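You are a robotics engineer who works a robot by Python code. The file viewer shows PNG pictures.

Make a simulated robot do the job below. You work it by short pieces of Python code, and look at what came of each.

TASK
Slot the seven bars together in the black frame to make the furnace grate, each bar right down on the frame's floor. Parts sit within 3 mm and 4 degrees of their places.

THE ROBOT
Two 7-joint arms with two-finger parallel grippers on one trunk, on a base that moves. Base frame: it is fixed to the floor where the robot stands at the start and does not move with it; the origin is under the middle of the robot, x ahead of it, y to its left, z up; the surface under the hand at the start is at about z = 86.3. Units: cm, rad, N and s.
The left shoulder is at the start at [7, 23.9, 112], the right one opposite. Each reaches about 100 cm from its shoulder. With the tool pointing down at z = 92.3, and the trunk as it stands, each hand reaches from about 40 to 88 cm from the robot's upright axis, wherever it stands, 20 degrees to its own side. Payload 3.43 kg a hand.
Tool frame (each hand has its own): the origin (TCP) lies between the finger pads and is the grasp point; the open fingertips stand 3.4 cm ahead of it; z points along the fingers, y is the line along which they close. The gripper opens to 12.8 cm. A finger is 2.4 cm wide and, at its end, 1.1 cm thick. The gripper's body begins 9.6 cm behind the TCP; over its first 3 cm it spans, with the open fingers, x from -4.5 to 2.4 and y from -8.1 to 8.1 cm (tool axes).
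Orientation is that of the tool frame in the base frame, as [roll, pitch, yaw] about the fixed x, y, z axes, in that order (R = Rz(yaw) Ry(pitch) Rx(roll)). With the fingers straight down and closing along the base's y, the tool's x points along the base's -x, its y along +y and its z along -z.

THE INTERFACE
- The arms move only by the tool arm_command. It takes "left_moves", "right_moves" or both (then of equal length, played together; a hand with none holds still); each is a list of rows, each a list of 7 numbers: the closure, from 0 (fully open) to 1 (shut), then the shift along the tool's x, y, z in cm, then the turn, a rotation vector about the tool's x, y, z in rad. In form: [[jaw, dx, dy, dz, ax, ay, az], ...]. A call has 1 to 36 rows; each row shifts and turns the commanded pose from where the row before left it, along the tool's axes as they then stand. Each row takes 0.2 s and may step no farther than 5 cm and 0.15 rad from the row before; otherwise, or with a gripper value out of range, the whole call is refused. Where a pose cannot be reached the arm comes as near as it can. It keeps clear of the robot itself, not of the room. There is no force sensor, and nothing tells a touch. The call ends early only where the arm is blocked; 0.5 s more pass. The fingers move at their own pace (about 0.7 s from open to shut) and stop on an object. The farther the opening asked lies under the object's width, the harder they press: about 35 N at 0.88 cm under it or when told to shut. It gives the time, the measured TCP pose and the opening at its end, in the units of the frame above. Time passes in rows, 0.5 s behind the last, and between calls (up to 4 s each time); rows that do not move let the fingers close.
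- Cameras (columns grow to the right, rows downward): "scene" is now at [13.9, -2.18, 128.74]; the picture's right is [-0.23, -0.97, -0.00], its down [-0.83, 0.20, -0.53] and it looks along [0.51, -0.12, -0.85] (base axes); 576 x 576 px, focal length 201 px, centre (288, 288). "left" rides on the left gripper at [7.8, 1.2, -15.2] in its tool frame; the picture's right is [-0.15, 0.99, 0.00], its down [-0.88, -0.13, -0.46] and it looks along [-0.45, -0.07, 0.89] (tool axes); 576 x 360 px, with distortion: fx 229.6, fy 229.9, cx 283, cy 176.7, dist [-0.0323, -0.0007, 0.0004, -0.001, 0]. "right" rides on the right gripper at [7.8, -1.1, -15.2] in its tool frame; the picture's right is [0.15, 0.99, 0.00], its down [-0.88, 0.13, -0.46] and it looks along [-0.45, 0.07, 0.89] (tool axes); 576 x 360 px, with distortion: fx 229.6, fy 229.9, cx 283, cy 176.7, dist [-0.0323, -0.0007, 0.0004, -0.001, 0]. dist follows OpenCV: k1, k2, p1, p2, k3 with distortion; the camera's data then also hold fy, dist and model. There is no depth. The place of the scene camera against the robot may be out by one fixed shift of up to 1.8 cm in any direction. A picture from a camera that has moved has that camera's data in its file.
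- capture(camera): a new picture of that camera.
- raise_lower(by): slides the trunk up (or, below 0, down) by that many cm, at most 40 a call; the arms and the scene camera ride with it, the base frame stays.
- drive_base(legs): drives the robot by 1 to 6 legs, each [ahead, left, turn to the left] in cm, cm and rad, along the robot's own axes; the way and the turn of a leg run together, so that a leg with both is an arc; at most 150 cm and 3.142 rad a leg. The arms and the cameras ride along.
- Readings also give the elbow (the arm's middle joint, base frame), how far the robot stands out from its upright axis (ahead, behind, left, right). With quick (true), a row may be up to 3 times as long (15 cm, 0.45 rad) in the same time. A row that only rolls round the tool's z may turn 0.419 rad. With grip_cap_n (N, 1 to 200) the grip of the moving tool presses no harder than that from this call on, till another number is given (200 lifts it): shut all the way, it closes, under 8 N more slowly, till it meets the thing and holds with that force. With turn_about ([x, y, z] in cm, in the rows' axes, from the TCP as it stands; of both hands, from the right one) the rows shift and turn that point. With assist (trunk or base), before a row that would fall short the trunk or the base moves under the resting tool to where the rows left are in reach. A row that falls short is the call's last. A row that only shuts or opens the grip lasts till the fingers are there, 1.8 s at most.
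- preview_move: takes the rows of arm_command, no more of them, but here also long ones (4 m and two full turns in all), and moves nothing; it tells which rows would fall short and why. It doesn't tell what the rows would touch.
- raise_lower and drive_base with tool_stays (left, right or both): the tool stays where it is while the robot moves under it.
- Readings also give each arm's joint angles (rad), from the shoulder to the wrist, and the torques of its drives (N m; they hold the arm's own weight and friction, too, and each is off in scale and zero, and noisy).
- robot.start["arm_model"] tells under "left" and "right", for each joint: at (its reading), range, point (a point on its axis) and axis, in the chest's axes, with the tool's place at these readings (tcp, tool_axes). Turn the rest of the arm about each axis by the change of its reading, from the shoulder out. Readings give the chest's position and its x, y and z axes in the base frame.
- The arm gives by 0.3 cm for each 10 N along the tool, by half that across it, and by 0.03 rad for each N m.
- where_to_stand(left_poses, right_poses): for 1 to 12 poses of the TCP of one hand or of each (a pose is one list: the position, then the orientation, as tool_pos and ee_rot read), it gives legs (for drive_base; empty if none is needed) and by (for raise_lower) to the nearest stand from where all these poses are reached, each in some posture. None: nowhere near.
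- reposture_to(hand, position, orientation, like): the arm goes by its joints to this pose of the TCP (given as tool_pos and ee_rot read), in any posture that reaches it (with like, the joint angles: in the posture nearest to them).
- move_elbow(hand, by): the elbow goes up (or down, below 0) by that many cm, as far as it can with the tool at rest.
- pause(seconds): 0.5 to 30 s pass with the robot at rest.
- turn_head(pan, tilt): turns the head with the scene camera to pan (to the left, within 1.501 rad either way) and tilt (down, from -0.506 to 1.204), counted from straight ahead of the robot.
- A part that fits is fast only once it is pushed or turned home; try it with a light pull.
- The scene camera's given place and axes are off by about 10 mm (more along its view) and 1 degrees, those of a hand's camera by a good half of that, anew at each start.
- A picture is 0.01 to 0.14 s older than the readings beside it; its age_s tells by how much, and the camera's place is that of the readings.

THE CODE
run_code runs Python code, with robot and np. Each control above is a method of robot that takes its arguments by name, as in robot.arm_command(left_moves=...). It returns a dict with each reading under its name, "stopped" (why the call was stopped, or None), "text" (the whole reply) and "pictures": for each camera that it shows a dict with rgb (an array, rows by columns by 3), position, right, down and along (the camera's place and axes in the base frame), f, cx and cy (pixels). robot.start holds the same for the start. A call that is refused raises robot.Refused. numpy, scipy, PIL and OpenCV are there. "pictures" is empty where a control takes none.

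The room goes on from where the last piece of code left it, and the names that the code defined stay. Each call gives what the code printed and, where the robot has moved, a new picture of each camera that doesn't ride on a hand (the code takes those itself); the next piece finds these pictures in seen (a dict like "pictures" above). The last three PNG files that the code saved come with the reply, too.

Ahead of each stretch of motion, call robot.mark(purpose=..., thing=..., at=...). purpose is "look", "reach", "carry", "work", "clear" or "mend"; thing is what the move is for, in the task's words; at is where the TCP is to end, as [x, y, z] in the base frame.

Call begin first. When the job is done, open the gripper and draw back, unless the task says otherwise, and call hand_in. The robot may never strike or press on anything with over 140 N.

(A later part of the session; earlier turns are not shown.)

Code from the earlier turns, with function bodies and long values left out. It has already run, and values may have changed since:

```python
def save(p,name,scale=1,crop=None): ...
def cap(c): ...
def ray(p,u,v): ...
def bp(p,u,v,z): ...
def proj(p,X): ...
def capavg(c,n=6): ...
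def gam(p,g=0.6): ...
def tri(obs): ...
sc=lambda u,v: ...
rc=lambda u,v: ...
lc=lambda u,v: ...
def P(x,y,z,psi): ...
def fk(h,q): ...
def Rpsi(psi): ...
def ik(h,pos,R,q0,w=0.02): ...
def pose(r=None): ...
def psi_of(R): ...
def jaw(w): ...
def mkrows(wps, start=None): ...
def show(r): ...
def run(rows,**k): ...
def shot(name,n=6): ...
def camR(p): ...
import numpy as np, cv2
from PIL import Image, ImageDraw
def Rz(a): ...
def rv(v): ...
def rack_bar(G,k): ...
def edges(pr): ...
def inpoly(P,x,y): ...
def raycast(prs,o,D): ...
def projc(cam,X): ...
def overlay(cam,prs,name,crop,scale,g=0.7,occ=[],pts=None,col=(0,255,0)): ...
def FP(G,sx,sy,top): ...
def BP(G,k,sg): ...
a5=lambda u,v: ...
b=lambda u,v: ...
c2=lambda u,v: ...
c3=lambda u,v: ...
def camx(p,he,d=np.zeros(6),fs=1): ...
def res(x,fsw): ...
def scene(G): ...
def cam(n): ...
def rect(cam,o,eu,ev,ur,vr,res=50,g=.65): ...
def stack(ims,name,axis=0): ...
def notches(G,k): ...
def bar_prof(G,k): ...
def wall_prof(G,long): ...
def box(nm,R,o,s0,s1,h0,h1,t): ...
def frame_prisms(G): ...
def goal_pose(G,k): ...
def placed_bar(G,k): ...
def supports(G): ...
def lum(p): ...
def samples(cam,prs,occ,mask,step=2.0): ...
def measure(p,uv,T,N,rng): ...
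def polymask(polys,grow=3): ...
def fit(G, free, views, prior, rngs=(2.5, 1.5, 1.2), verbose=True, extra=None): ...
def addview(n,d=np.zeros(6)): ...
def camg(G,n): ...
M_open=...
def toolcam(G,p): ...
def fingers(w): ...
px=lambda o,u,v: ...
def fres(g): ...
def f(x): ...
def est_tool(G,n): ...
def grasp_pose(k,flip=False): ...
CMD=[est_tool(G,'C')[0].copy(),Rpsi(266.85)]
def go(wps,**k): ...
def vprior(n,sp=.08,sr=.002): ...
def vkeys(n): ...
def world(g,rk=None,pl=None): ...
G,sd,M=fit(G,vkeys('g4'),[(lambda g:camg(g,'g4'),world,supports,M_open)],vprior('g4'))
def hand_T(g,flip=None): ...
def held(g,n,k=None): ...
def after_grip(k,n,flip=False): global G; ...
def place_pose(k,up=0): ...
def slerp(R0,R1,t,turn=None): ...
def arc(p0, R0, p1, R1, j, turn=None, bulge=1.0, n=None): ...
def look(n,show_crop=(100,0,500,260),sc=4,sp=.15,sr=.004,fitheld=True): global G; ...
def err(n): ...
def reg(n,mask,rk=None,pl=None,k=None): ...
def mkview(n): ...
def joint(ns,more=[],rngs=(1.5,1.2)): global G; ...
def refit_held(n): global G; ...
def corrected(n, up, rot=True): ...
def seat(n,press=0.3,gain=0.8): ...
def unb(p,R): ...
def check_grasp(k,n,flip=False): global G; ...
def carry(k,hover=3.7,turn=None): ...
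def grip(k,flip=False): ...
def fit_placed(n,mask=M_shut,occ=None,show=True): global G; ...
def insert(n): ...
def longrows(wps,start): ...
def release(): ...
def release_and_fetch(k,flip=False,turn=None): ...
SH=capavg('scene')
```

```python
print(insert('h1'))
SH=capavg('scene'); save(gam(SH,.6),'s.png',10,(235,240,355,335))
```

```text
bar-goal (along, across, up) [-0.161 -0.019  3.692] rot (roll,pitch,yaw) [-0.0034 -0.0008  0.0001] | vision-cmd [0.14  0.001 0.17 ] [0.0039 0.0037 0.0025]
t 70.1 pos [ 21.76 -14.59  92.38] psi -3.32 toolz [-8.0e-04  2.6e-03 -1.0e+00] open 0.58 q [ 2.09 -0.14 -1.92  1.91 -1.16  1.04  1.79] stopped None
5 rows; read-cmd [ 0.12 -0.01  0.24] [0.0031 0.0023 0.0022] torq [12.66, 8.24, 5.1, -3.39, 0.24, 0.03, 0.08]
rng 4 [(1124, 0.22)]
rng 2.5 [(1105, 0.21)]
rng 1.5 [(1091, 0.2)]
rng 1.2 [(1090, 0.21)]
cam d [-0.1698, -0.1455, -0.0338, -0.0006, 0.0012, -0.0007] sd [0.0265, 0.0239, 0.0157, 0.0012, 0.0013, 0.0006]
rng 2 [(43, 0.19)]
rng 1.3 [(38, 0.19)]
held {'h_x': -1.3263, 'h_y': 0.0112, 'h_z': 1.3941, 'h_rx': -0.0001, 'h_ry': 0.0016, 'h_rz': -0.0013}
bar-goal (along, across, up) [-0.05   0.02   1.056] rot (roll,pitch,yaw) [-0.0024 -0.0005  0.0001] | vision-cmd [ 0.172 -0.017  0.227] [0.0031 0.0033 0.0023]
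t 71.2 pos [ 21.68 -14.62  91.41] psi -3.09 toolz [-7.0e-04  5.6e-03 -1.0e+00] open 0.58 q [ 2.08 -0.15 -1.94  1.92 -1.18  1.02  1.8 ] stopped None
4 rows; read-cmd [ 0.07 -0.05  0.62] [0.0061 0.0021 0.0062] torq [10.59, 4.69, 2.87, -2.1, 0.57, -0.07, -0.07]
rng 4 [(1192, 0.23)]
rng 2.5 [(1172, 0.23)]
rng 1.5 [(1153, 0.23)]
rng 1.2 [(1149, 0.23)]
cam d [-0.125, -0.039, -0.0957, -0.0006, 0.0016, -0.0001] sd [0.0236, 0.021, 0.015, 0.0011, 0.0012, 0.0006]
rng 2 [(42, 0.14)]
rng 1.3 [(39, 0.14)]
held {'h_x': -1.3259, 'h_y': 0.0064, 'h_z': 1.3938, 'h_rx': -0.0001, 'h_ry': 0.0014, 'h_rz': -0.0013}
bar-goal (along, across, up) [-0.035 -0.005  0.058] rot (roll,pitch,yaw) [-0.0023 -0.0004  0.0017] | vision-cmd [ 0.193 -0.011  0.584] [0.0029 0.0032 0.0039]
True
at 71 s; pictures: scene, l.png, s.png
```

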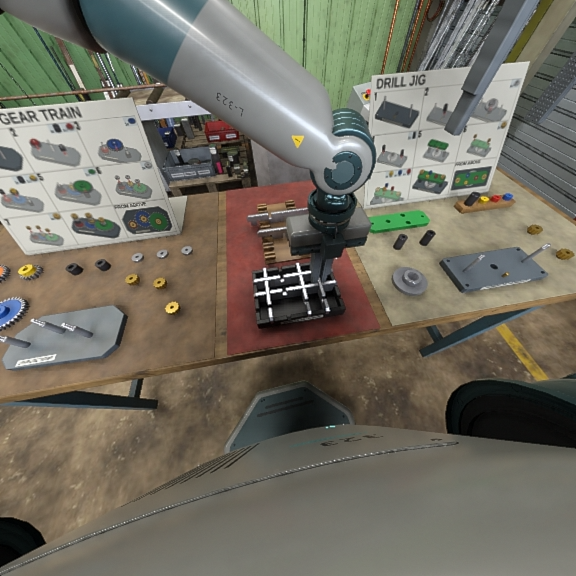

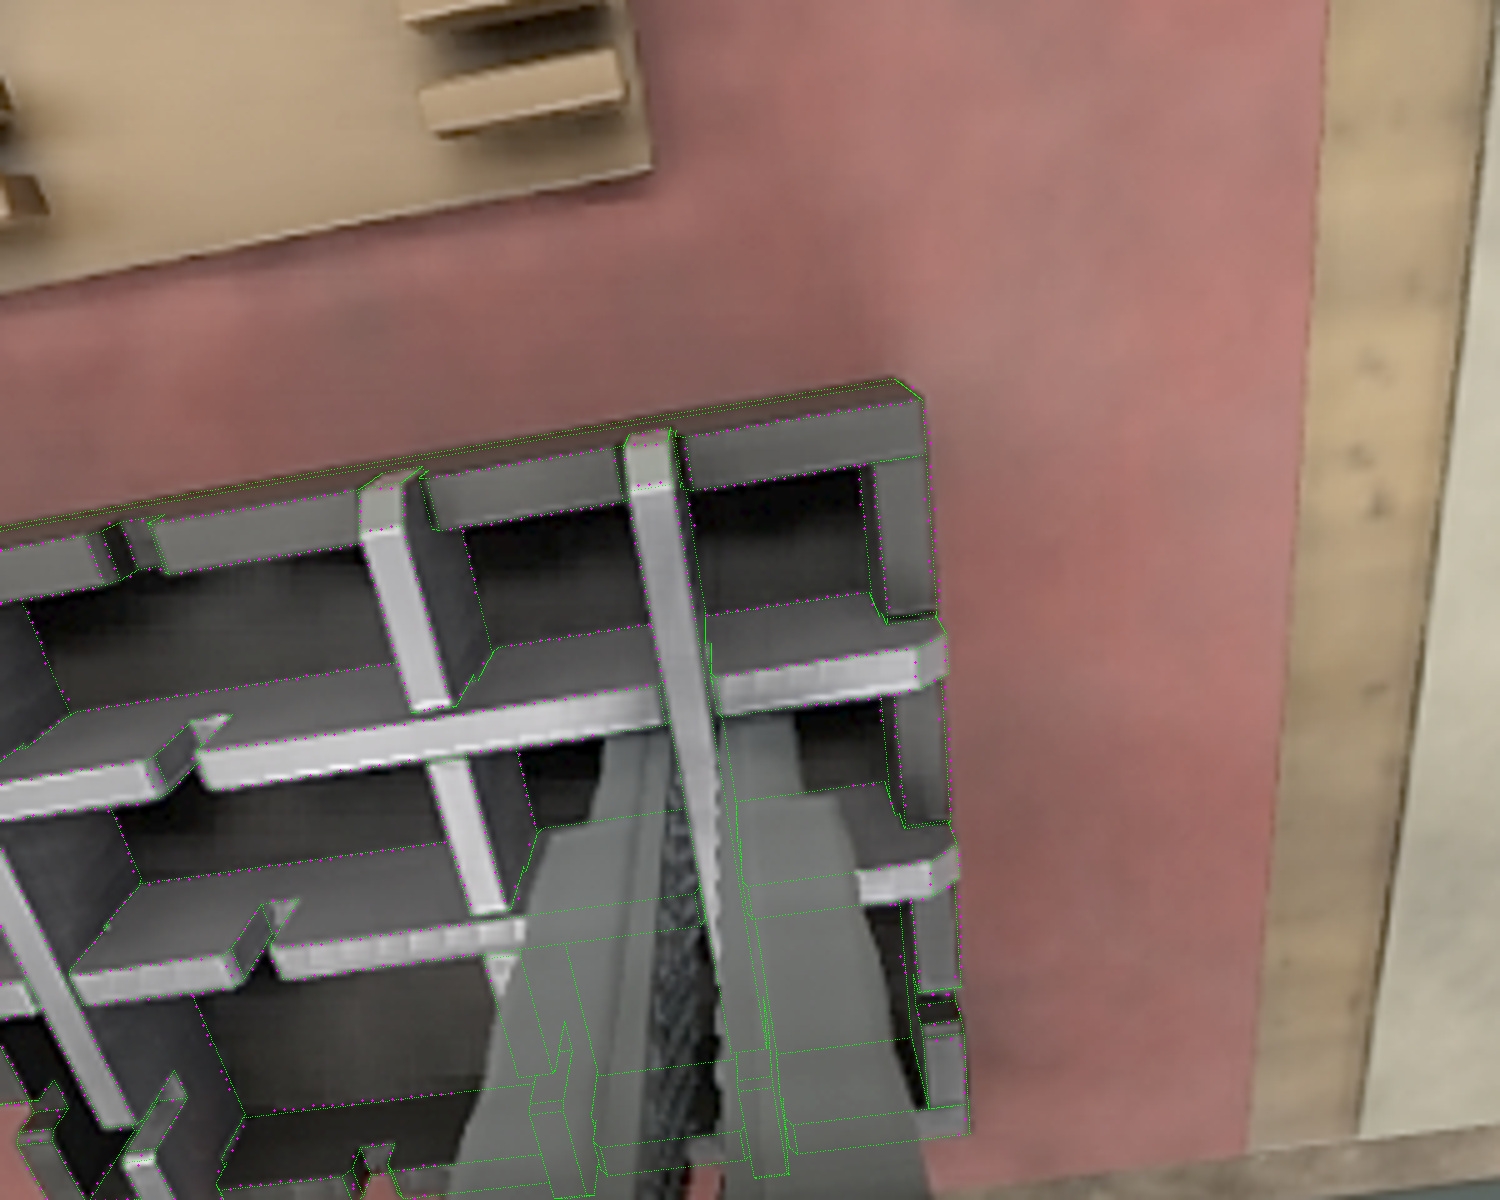

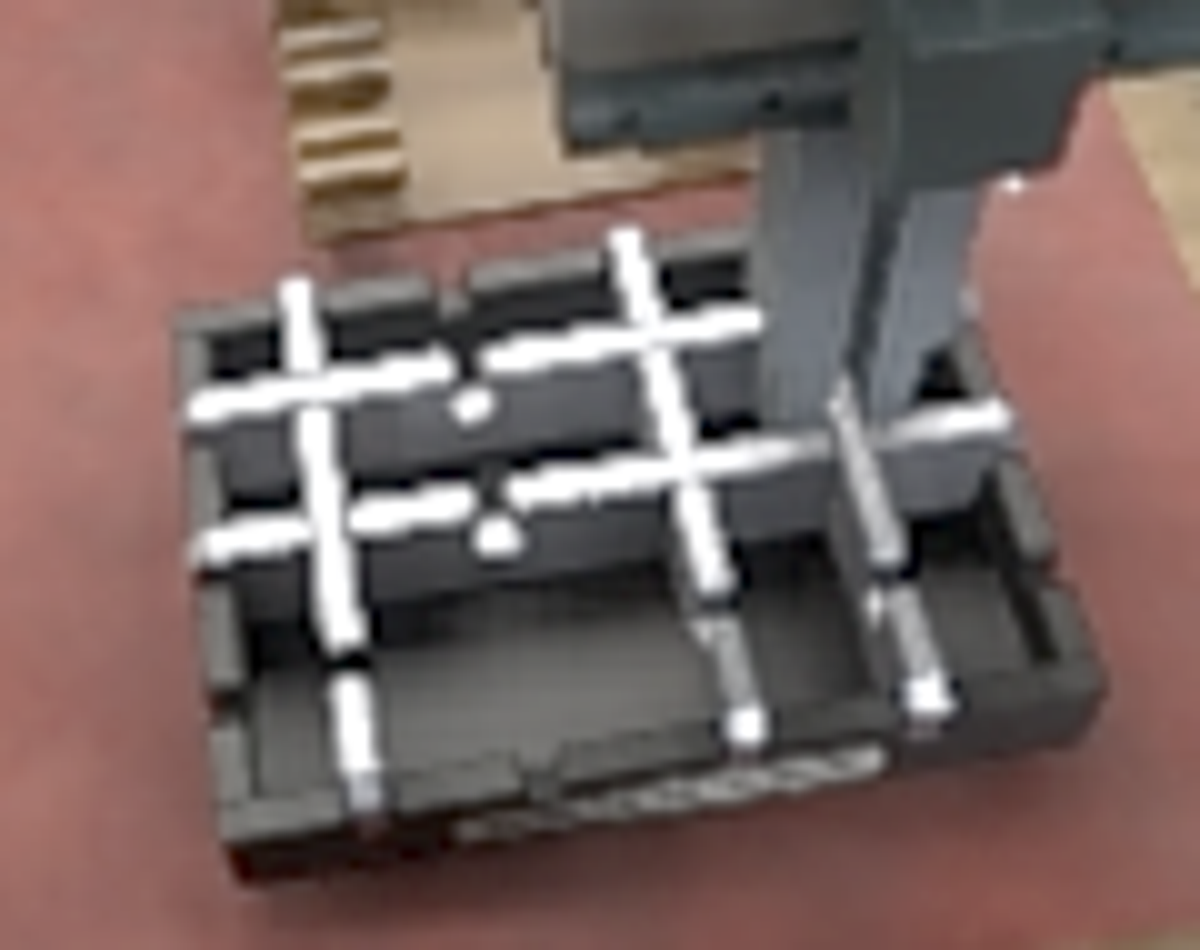

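```python
G.update(ps1=-0.035,pt1=0.0,ph1=0.05)
d=release_and_fetch(5)
```

```text
t 72.0 pos [ 21.76 -14.66  91.22] psi -3.09 toolz [-7.0e-04  5.6e-03 -1.0e+00] open 1.36 q [ 2.08 -0.15 -1.94  1.92 -1.18  1.02  1.8 ] stopped None
t 76.1 pos [ 46.55 -10.07  91.38] psi -93.33 toolz [-0.0015  0.0011 -1.    ] open 2.16 q [ 1.76 -0.01 -1.8   1.26 -1.32  1.42 -0.4 ] stopped None
18 rows; read-cmd [0.16 0.02 0.18] [0.0016 0.0045 0.0015] torq [17.85, 2.17, 5.95, -2.14, 0.24, 0.01, 0.08]
rng 4 [(1067, 0.18)]
rng 2.5 [(1050, 0.18)]
rng 1.3 [(1008, 0.15)]
tool - grasp pose [ 0.133 -0.1   -0.011] [ 0.0024 -0.0013 -0.0027]
at 76 s; pictures: scene, l.png
```

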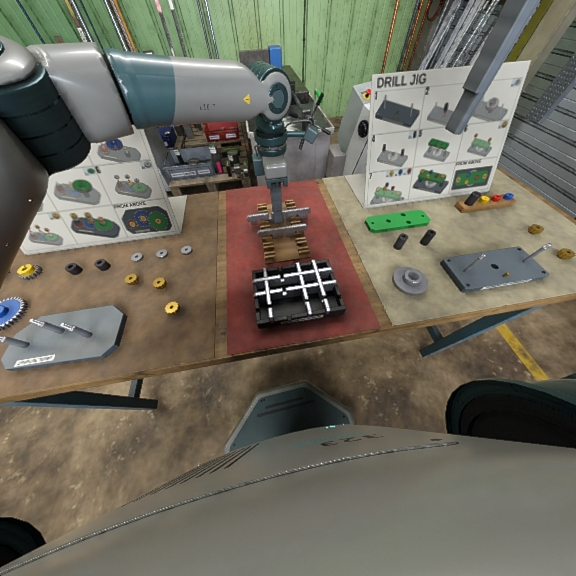

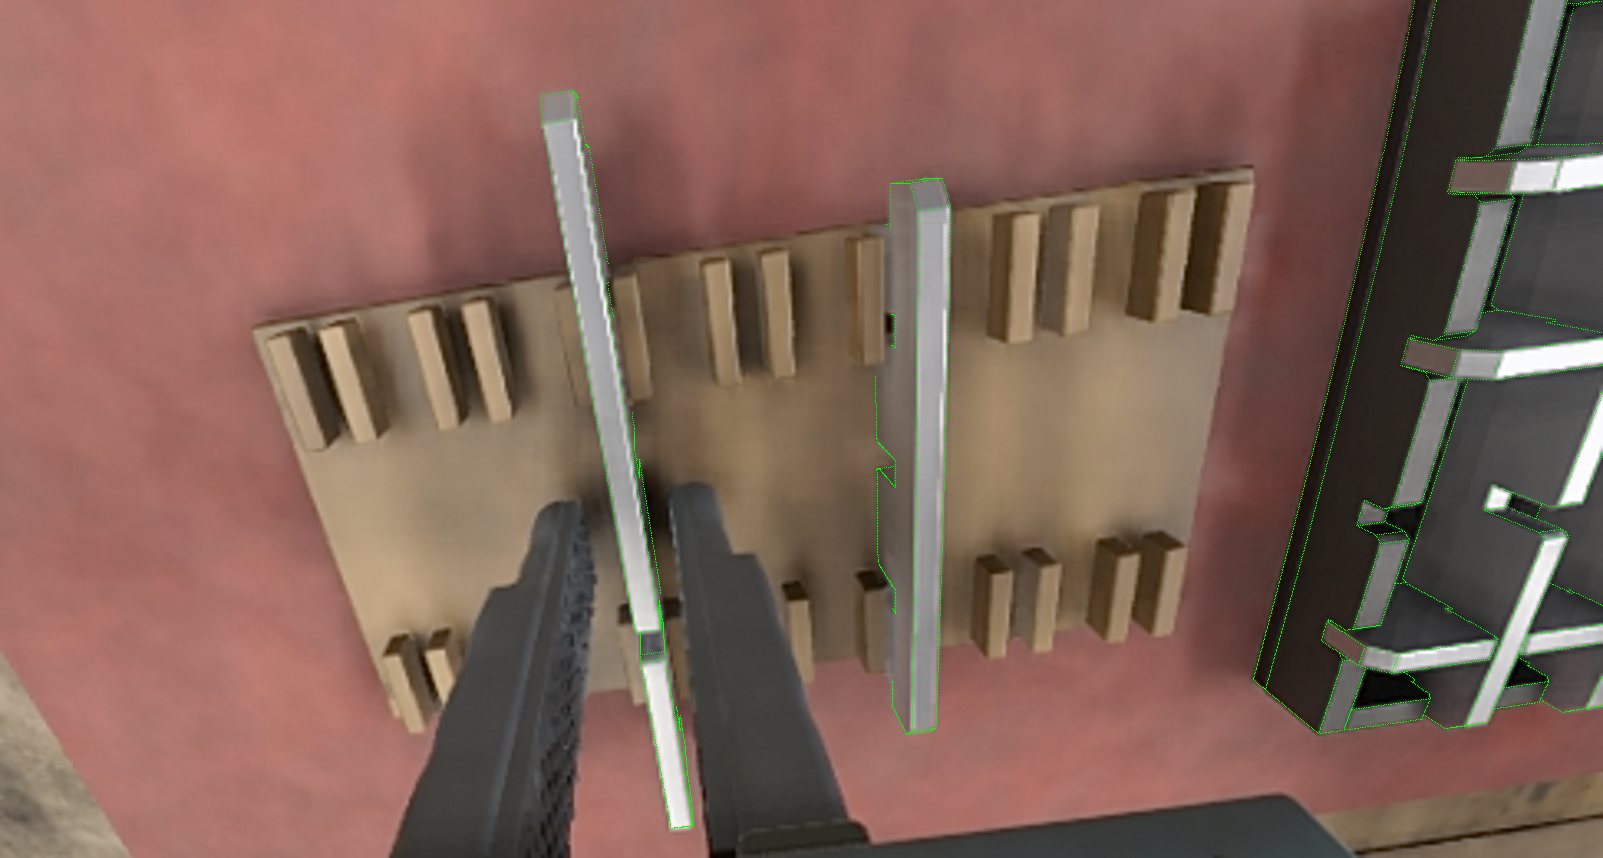

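```python
def grip(k,flip=False,d=np.zeros(3)):
    p1=CMD[0]-[d[0],0,0]
    robot.mark(purpose='reach',thing='bar %d'%k,at=p1.round(1).tolist())
    r=go([(p1,CMD[1],1,1),(p1,CMD[1],1,1),(p1,CMD[1],1,1)]); assert 0.45<r['left_opening']<0.75
    n='c%d'%k; shot(n); addview(n); after_grip(k,n,flip); Image.open('l.png').save('l0.png')
BIAS=np.array([0.06,0.0,0.2])
grip(5,d=d*0.8); print(psi_of(place_pose(5)[1]),place_pose(5)[0]); carry(5); look('h5',(80,0,440,260),4.4); fit_placed('h5'); err('h5')
```

```text
t 76.8 pos [ 46.44 -10.07  91.37] psi -93.33 toolz [-0.0035  0.0012 -1.    ] open 0.59 q [ 1.76 -0.01 -1.8   1.26 -1.32  1.42 -0.4 ] stopped None
3 rows; read-cmd [0.16 0.02 0.17] [0.0017 0.0065 0.0015] torq [18.11, 2.21, 5.92, -2.68, 0.18, 0.2, 0.02]
rng 2.5 [(858, 0.19)]
rng 1.3 [(844, 0.18)]
rack pose in tool [0.445 0.046 1.308] [ 0.0013  0.0028 -0.0018]
rng 2 [(95, 0.15)]
rng 1.3 [(94, 0.14)]
held {'h_x': (0.4437, 0.0182), 'h_y': (0.0211, 0.0143), 'h_z': (1.308, 0.0199), 'h_rx': (0.0014, 0.0027), 'h_ry': (0.0028, 0.002), 'h_rz': (-0.0005, 0.0023)}
-93.28195135590096 [16.99156743 -8.46843641 91.23112812]
t 80.4 pos [17.04 -8.47 95.  ] psi -93.33 toolz [-0.0034  0.0032 -1.    ] open 0.59 q [ 1.98  0.01 -1.72  2.16 -1.29  1.24  0.44] stopped None
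16 rows; read-cmd [ 0.11 -0.    0.27] [0.0008 0.0051 0.0031] torq [12.49, 4.16, 6.06, -2.85, 0.26, -0.01, 0.05]
rng 4 [(1236, 0.2)]
rng 2.5 [(1233, 0.19)]
rng 1.5 [(1209, 0.18)]
rng 1.2 [(1196, 0.18)]
cam d [-0.1201, 0.0266, -0.072, -0.0003, 0.0013, -0.0007] sd [0.0156, 0.0269, 0.0177, 0.0012, 0.0008, 0.0006]
rng 2 [(129, 0.2)]
rng 1.3 [(121, 0.19)]
held {'h_x': 0.4538, 'h_y': 0.0151, 'h_z': 1.3057, 'h_rx': 0.002, 'h_ry': 0.0031, 'h_rz': 0.0001}
bar-goal (along, across, up) [-0.067 -0.025  3.797] rot (roll,pitch,yaw) [ 0.0013 -0.002  -0.0011] | vision-cmd [ 0.079 -0.061  0.295] [0.0029 0.0047 0.0035]
{4: [-0.043, 0.017, 0.043], 7: [-0.035, -0.023, 0.062], 2: [0.031, 0.006, 0.051], 6: [0.059, 0.021, 0.071], 1: [-0.027, -0.002, 0.05]}
bar-goal (along, across, up) [-0.072 -0.016  3.782] rot (roll,pitch,yaw) [ 0.0004 -0.0018 -0.0012] | vision-cmd [ 0.068 -0.065  0.281] [0.0027 0.0038 0.0034]
at 80 s; pictures: scene, l0.png, l.png
```

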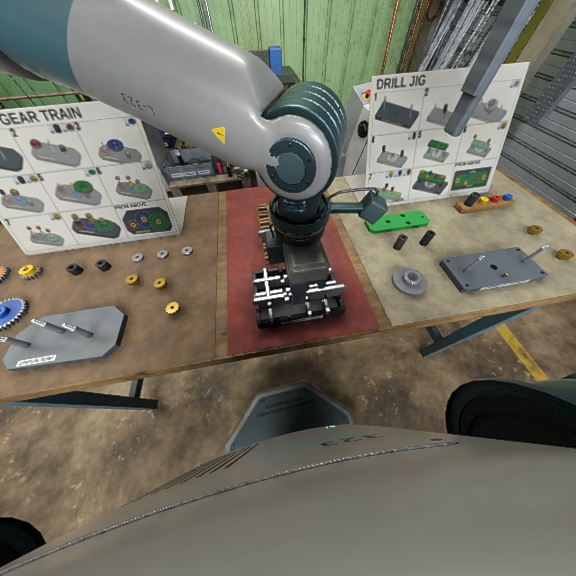

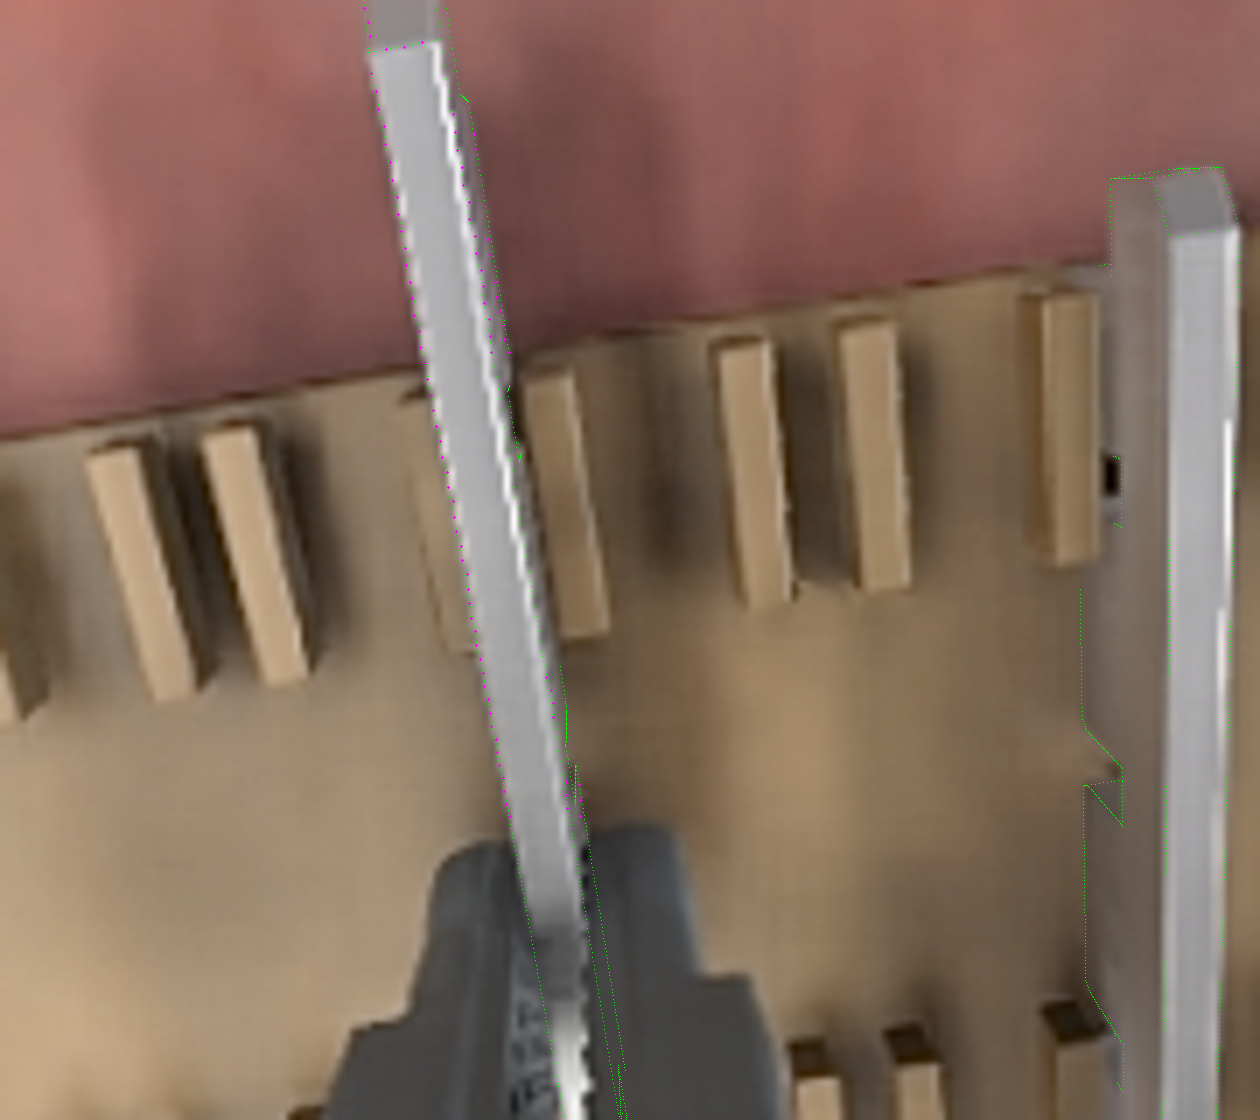

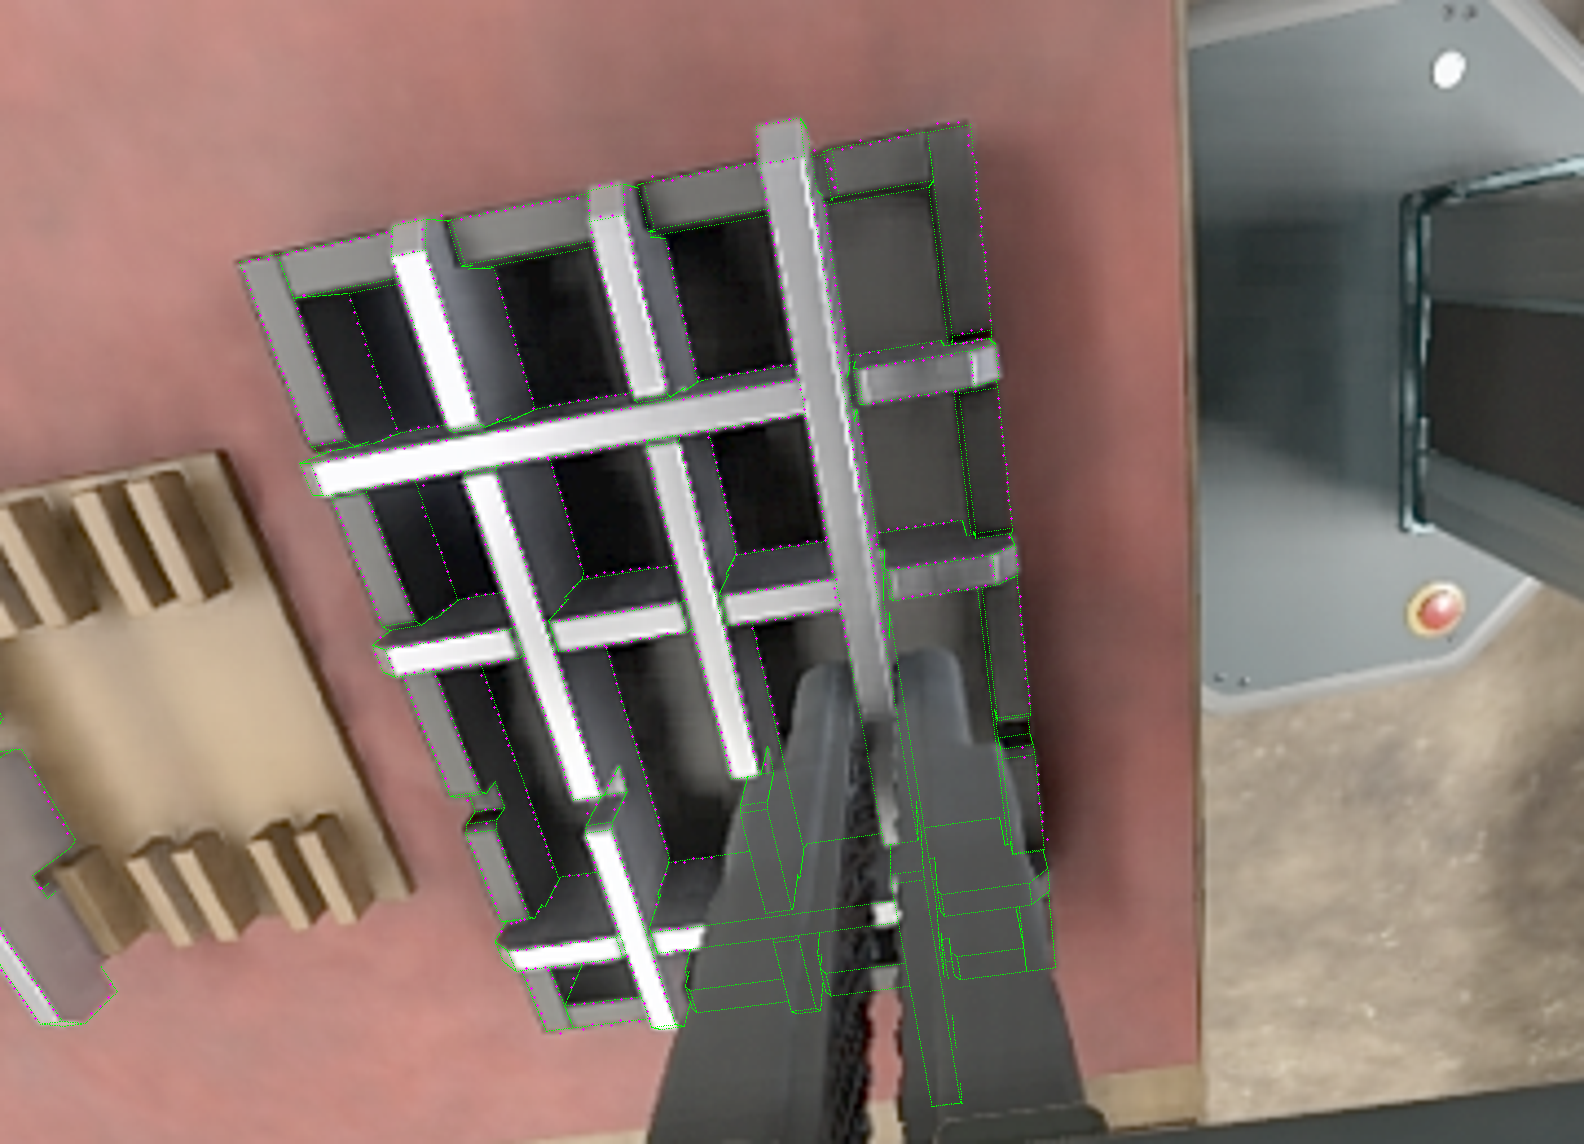

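```python
print(insert('h5'))
SH=capavg('scene'); save(gam(SH,.6),'s.png',10,(235,240,355,335))
```

```text
bar-goal (along, across, up) [-0.072 -0.016  3.782] rot (roll,pitch,yaw) [ 0.0004 -0.0018 -0.0012] | vision-cmd [ 0.068 -0.065  0.281] [0.0027 0.0038 0.0034]
t 81.8 pos [17.05 -8.61 92.22] psi -93.33 toolz [-0.0035  0.0012 -1.    ] open 0.59 q [ 1.94 -0.   -1.77  2.17 -1.36  1.21  0.47] stopped None
5 rows; read-cmd [ 0.13 -0.22  0.27] [-0.0012  0.0053  0.0031] torq [12.7, 4.16, 5.18, -2.08, 0.45, 0.3, -0.01]
rng 4 [(1470, 0.2)]
rng 2.5 [(1434, 0.18)]
rng 1.5 [(1408, 0.18)]
rng 1.2 [(1406, 0.17)]
cam d [0.1185, 0.0182, -0.1083, -0.0005, 0.001, -0.0002] sd [0.011, 0.0182, 0.0118, 0.0009, 0.0006, 0.0005]
rng 2 [(114, 0.16)]
rng 1.3 [(112, 0.17)]
held {'h_x': 0.454, 'h_y': 0.0176, 'h_z': 1.3053, 'h_rx': 0.0011, 'h_ry': 0.0031, 'h_rz': 0.001}
bar-goal (along, across, up) [-0.026  0.046  0.981] rot (roll,pitch,yaw) [ 0.0006  0.0004 -0.0017] | vision-cmd [ 0.023 -0.087  0.261] [0.0004 0.0032 0.0039]
t 82.7 pos [17.07 -8.51 91.35] psi -93.33 toolz [-0.0015  0.0011 -1.    ] open 0.59 q [ 1.93 -0.01 -1.78  2.17 -1.38  1.2   0.48] stopped None
3 rows; read-cmd [ 0.12 -0.13  0.68] [-0.0013  0.0033  0.0031] torq [10.75, 1.73, 2.52, -1.7, 0.51, 0.28, -0.02]
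rng 4 [(1524, 0.19)]
rng 2.5 [(1495, 0.18)]
rng 1.5 [(1473, 0.17)]
rng 1.2 [(1471, 0.17)]
cam d [0.0089, -0.0293, -0.0703, -0.0001, -0.0001, -0.0001] sd [0.0103, 0.016, 0.0105, 0.0008, 0.0006, 0.0004]
rng 2 [(115, 0.18)]
rng 1.3 [(112, 0.17)]
held {'h_x': 0.4528, 'h_y': 0.0152, 'h_z': 1.3051, 'h_rx': 0.0011, 'h_ry': 0.0031, 'h_rz': 0.001}
bar-goal (along, across, up) [-0.025 -0.018  0.105] rot (roll,pitch,yaw) [-0.0008 -0.0004 -0.0014] | vision-cmd [ 0.05  -0.108  0.666] [0.0012 0.0019 0.0042]
True
at 83 s; pictures: scene, l.png, s.png
```

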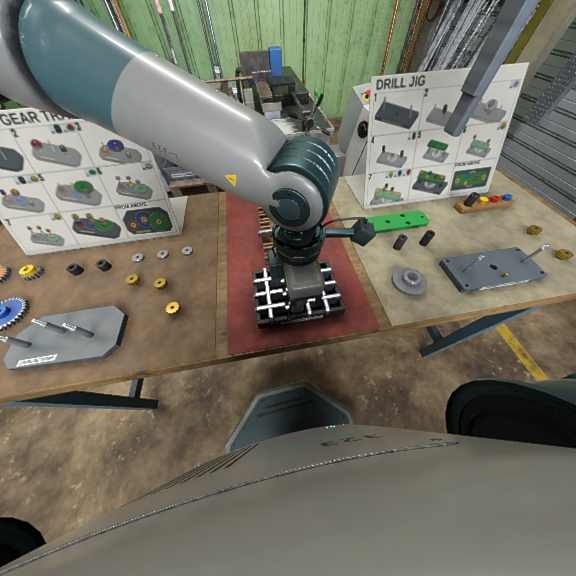

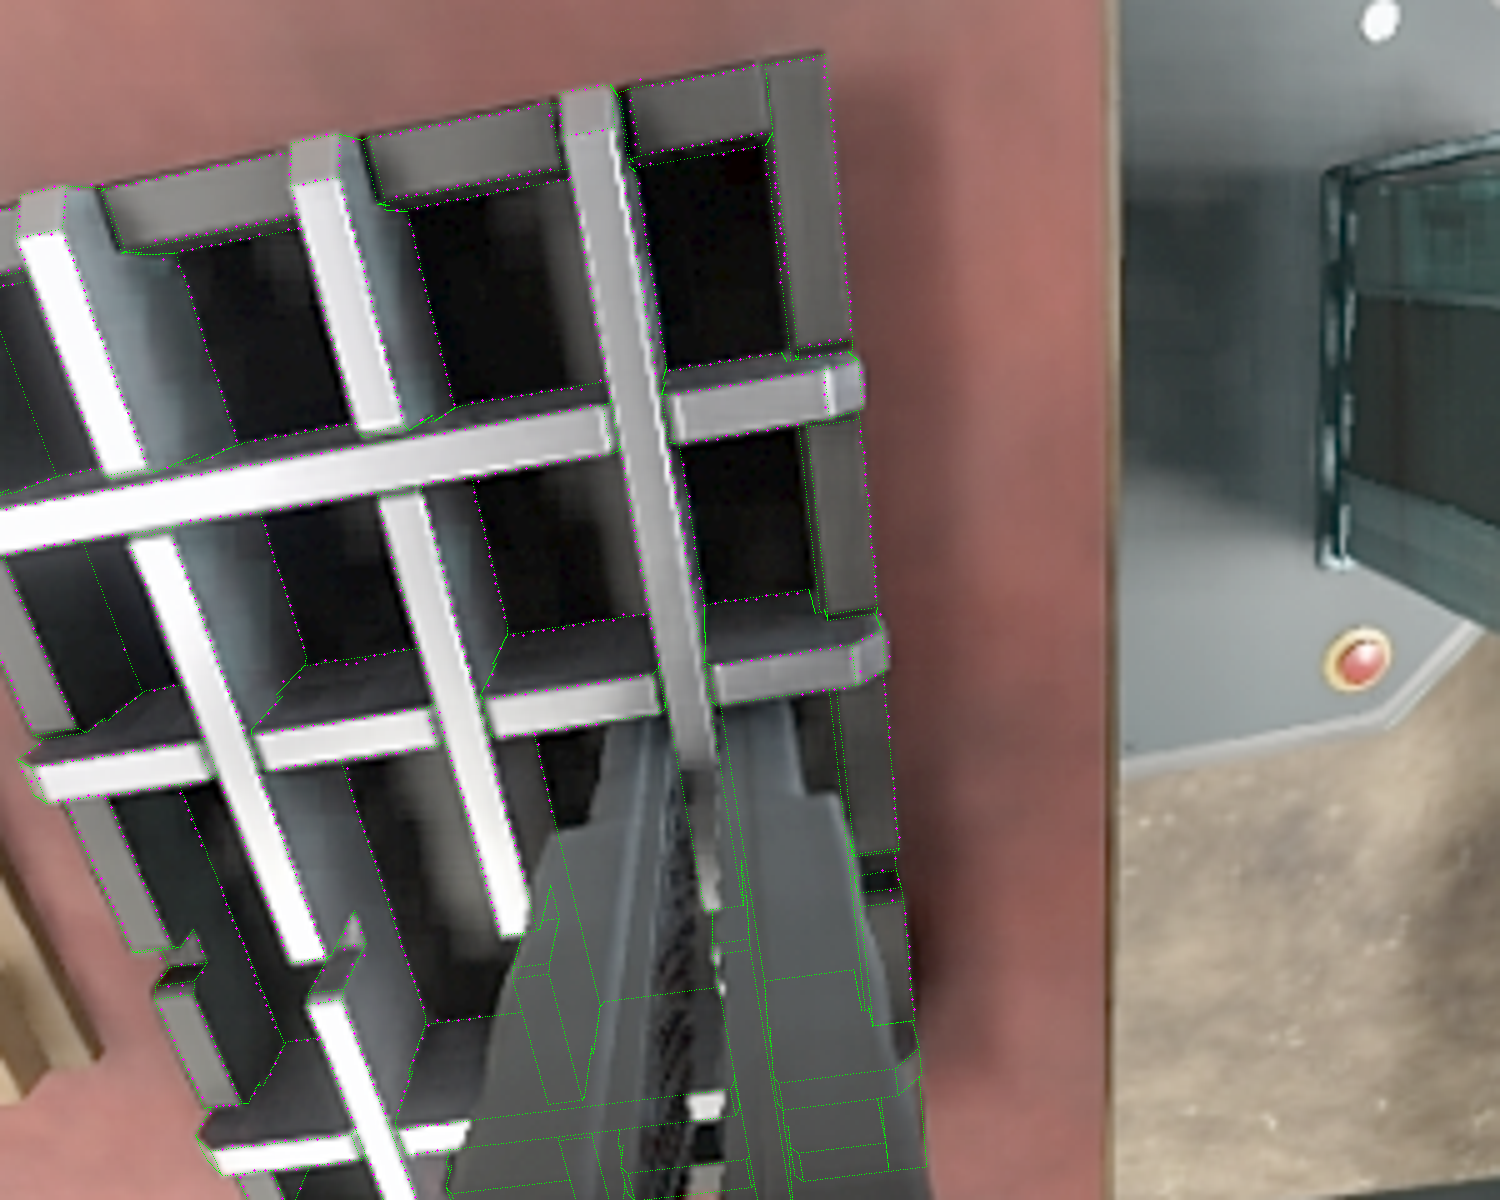

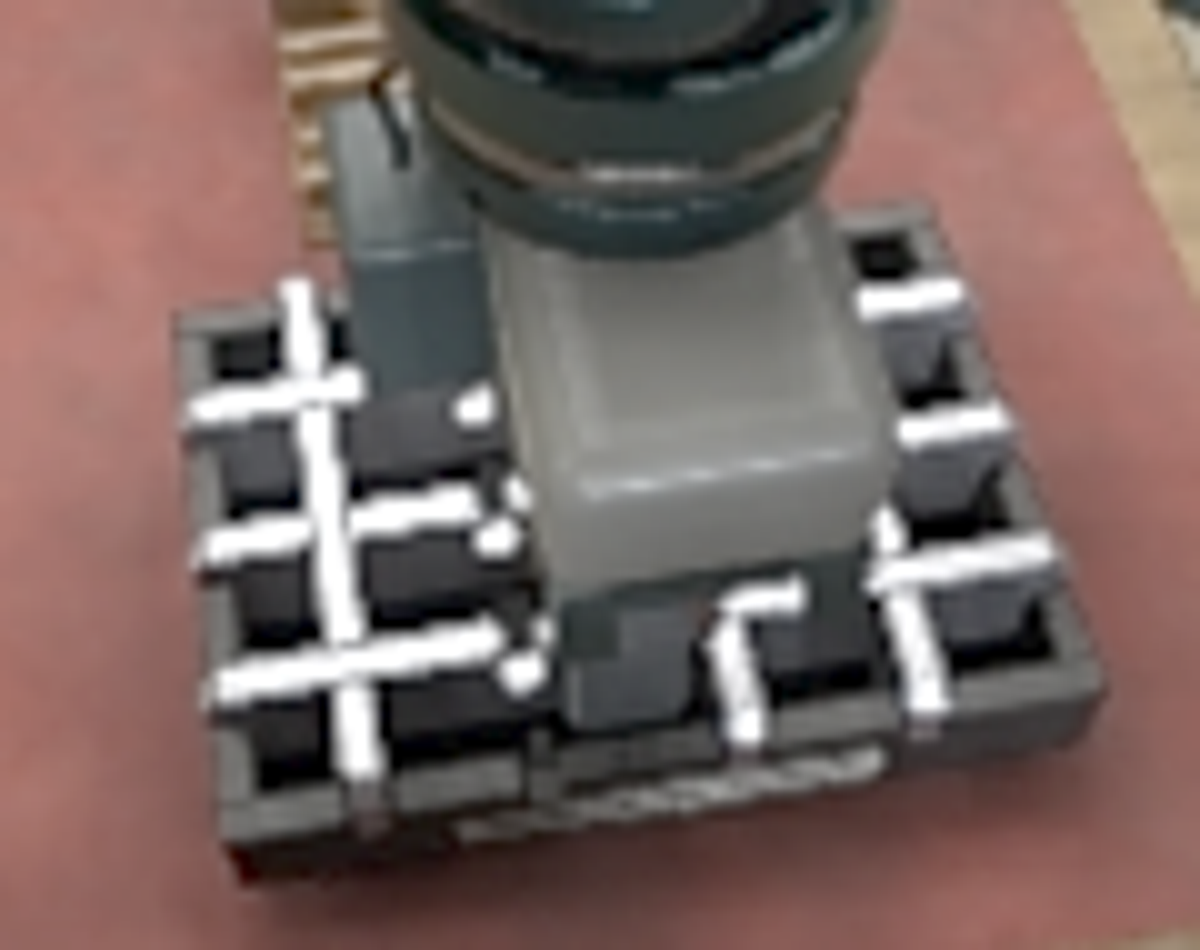

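```python
G.update(ps5=-0.025,pt5=-0.02,ph5=0.06)
d=release_and_fetch(3); fit_placed('g3',M_open)
```

```text
t 83.6 pos [17.03 -8.57 91.18] psi -93.33 toolz [-0.0034  0.0032 -1.    ] open 1.41 q [ 1.92 -0.01 -1.78  2.17 -1.39  1.2   0.48] stopped None
t 86.8 pos [39.64 -8.82 91.34] psi -93.33 toolz [-0.0014  0.0031 -1.    ] open 2.18 q [ 1.81  0.07 -1.81  1.56 -1.33  1.36 -0.19] stopped None
14 rows; read-cmd [ 0.09 -0.03  0.16] [0.0036 0.0044 0.0015] torq [16.38, 1.33, 6.36, -2.4, 0.25, -0.02, 0.07]
rng 4 [(1417, 0.21)]
rng 2.5 [(1421, 0.2)]
rng 1.3 [(1379, 0.19)]
tool - grasp pose [-0.041 -0.002 -0.093] [ 0.0015  0.0027 -0.0014]
{4: [0.003, 0.001, 0.04], 7: [-0.017, -0.026, 0.063], 2: [0.022, -0.002, 0.051], 6: [0.029, 0.025, 0.066], 1: [-0.035, -0.012, 0.046], 5: [0.011, -0.057, 0.058]}
at 87 s; pictures: scene, l.png
```

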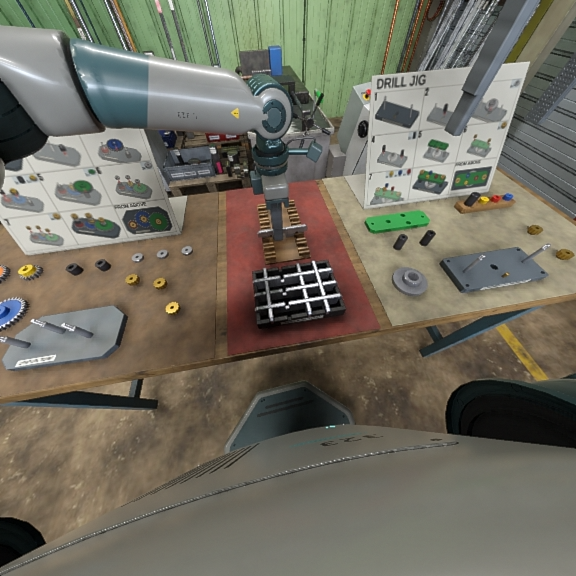

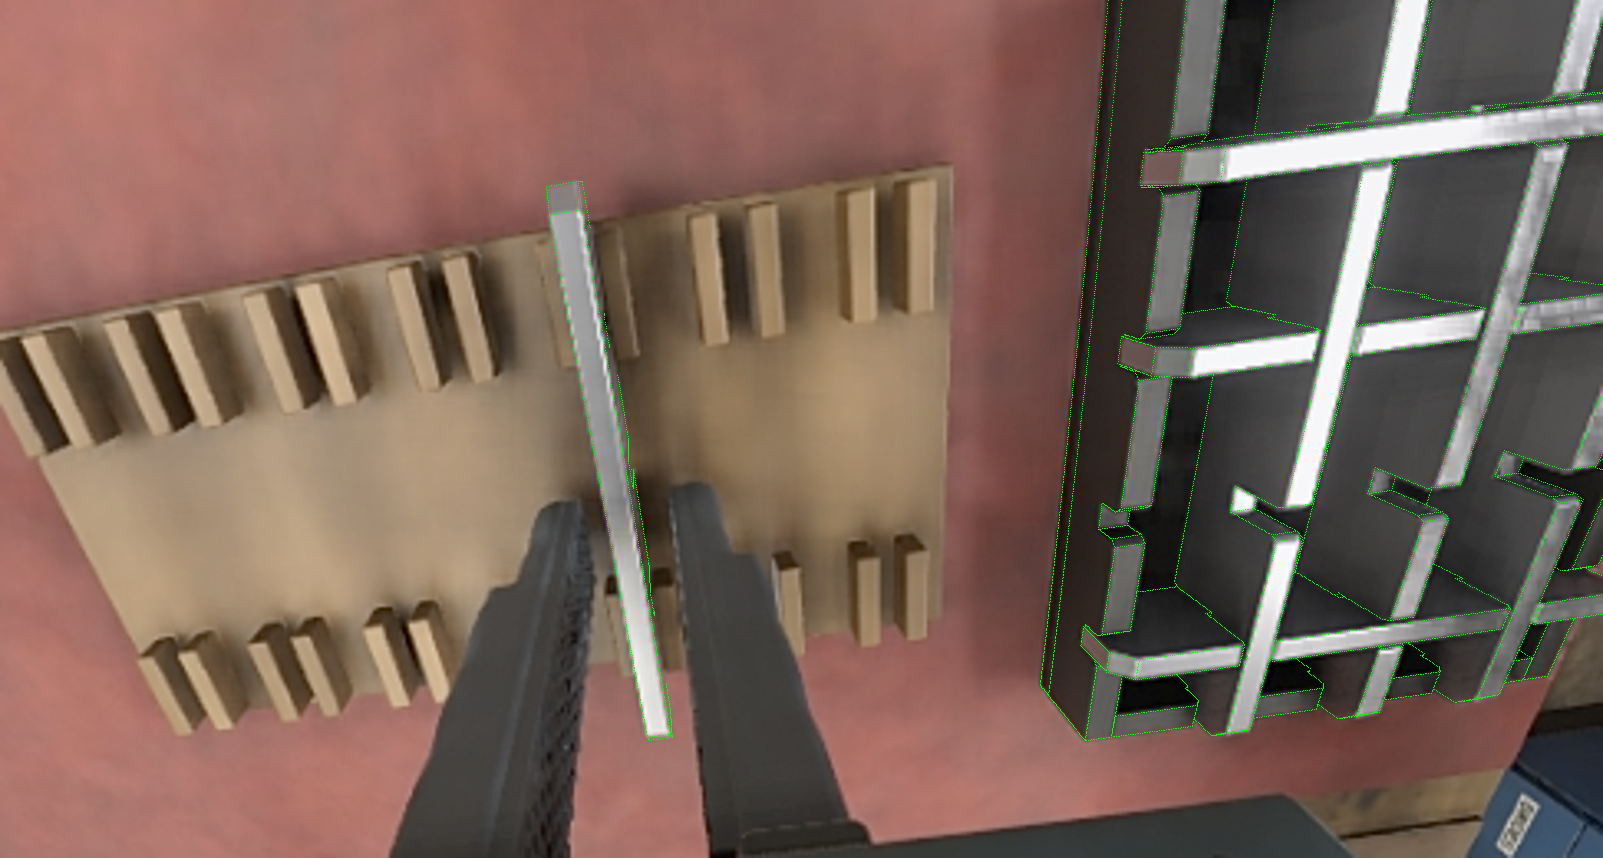

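```python
_,_,_,R,o=rack_bar(G,3)
stack([rect(camg(G,n),o-R[:,1]*0.31,R[:,0],-R[:,2],(-8,8),(-0.5,3.6),80) for n in ('g7','g6')],'l2.png'); print(notches(G,3))
grip(3); print(psi_of(place_pose(3)[1]),place_pose(3)[0]); carry(3); look('h3',(80,0,440,260),4.4); fit_placed('h3'); err('h3')
```

```text
[3.179889246780747, -0.40887338396378364, -3.806318600474758]
t 87.8 pos [39.68 -8.85 91.29] psi -93.33 toolz [-0.0034  0.0032 -1.    ] open 0.59 q [ 1.81  0.07 -1.81  1.56 -1.33  1.36 -0.19] stopped None
3 rows; read-cmd [ 0.13 -0.06  0.11] [0.0037 0.0064 0.0015] torq [16.66, 2.42, 6.75, -2.22, 0.25, 0.03, 0.02]
rng 2.5 [(1260, 0.19)]
rng 1.3 [(1247, 0.18)]
rack pose in tool [ 1.362 -0.009  1.246] [ 0.0039  0.0017 -0.0027]
rng 2 [(66, 0.18)]
rng 1.3 [(58, 0.15)]
held {'h_x': (1.354, 0.0196), 'h_y': (0.0236, 0.0141), 'h_z': (1.2466, 0.02), 'h_rx': (0.0002, 0.003), 'h_ry': (0.0017, 0.002), 'h_rz': (-0.0002, 0.0036)}
176.73489118124425 [22.23900473 -6.63462715 91.17079828]
t 91.9 pos [22.21 -6.71 94.84] psi 176.99 toolz [ 0.0041  0.0024 -1.    ] open 0.59 q [ 1.82  0.12 -1.62  2.09 -1.37  1.44 -1.24] stopped None
18 rows; read-cmd [ 0.03 -0.08  0.17] [0.0027 0.0006 0.0084] torq [13.88, 3.08, 6.48, -1.72, 0.26, 0.03, 0.1]
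rng 4 [(1458, 0.24)]
rng 2.5 [(1445, 0.23)]
rng 1.5 [(1432, 0.23)]
rng 1.2 [(1423, 0.22)]
cam d [0.0355, -0.0318, 0.0085, 0.0011, 0.0013, 0.0007] sd [0.03, 0.0287, 0.0112, 0.0013, 0.0013, 0.0006]
rng 2 [(92, 0.18)]
rng 1.3 [(89, 0.18)]
held {'h_x': 1.3529, 'h_y': 0.0179, 'h_z': 1.2473, 'h_rx': 0.0003, 'h_ry': 0.0016, 'h_rz': -0.0011}
bar-goal (along, across, up) [ 0.025 -0.037  3.678] rot (roll,pitch,yaw) [ 0.0053 -0.0015  0.0053] | vision-cmd [ 0.081 -0.033  0.18 ] [0.0057 0.0013 0.0084]
{4: [-0.015, 0.007, 0.041], 7: [0.021, -0.003, 0.066], 2: [-0.006, 0.001, 0.052], 6: [0.006, -0.002, 0.066], 1: [-0.01, -0.017, 0.047], 5: [0.044, -0.021, 0.062]}
bar-goal (along, across, up) [-0.005 -0.039  3.676] rot (roll,pitch,yaw) [ 0.0059 -0.0031  0.0054] | vision-cmd [ 0.049 -0.034  0.18 ] [ 0.0062 -0.0003  0.0086]
at 92 s; pictures: scene, l2.png, l0.png, l.png
```

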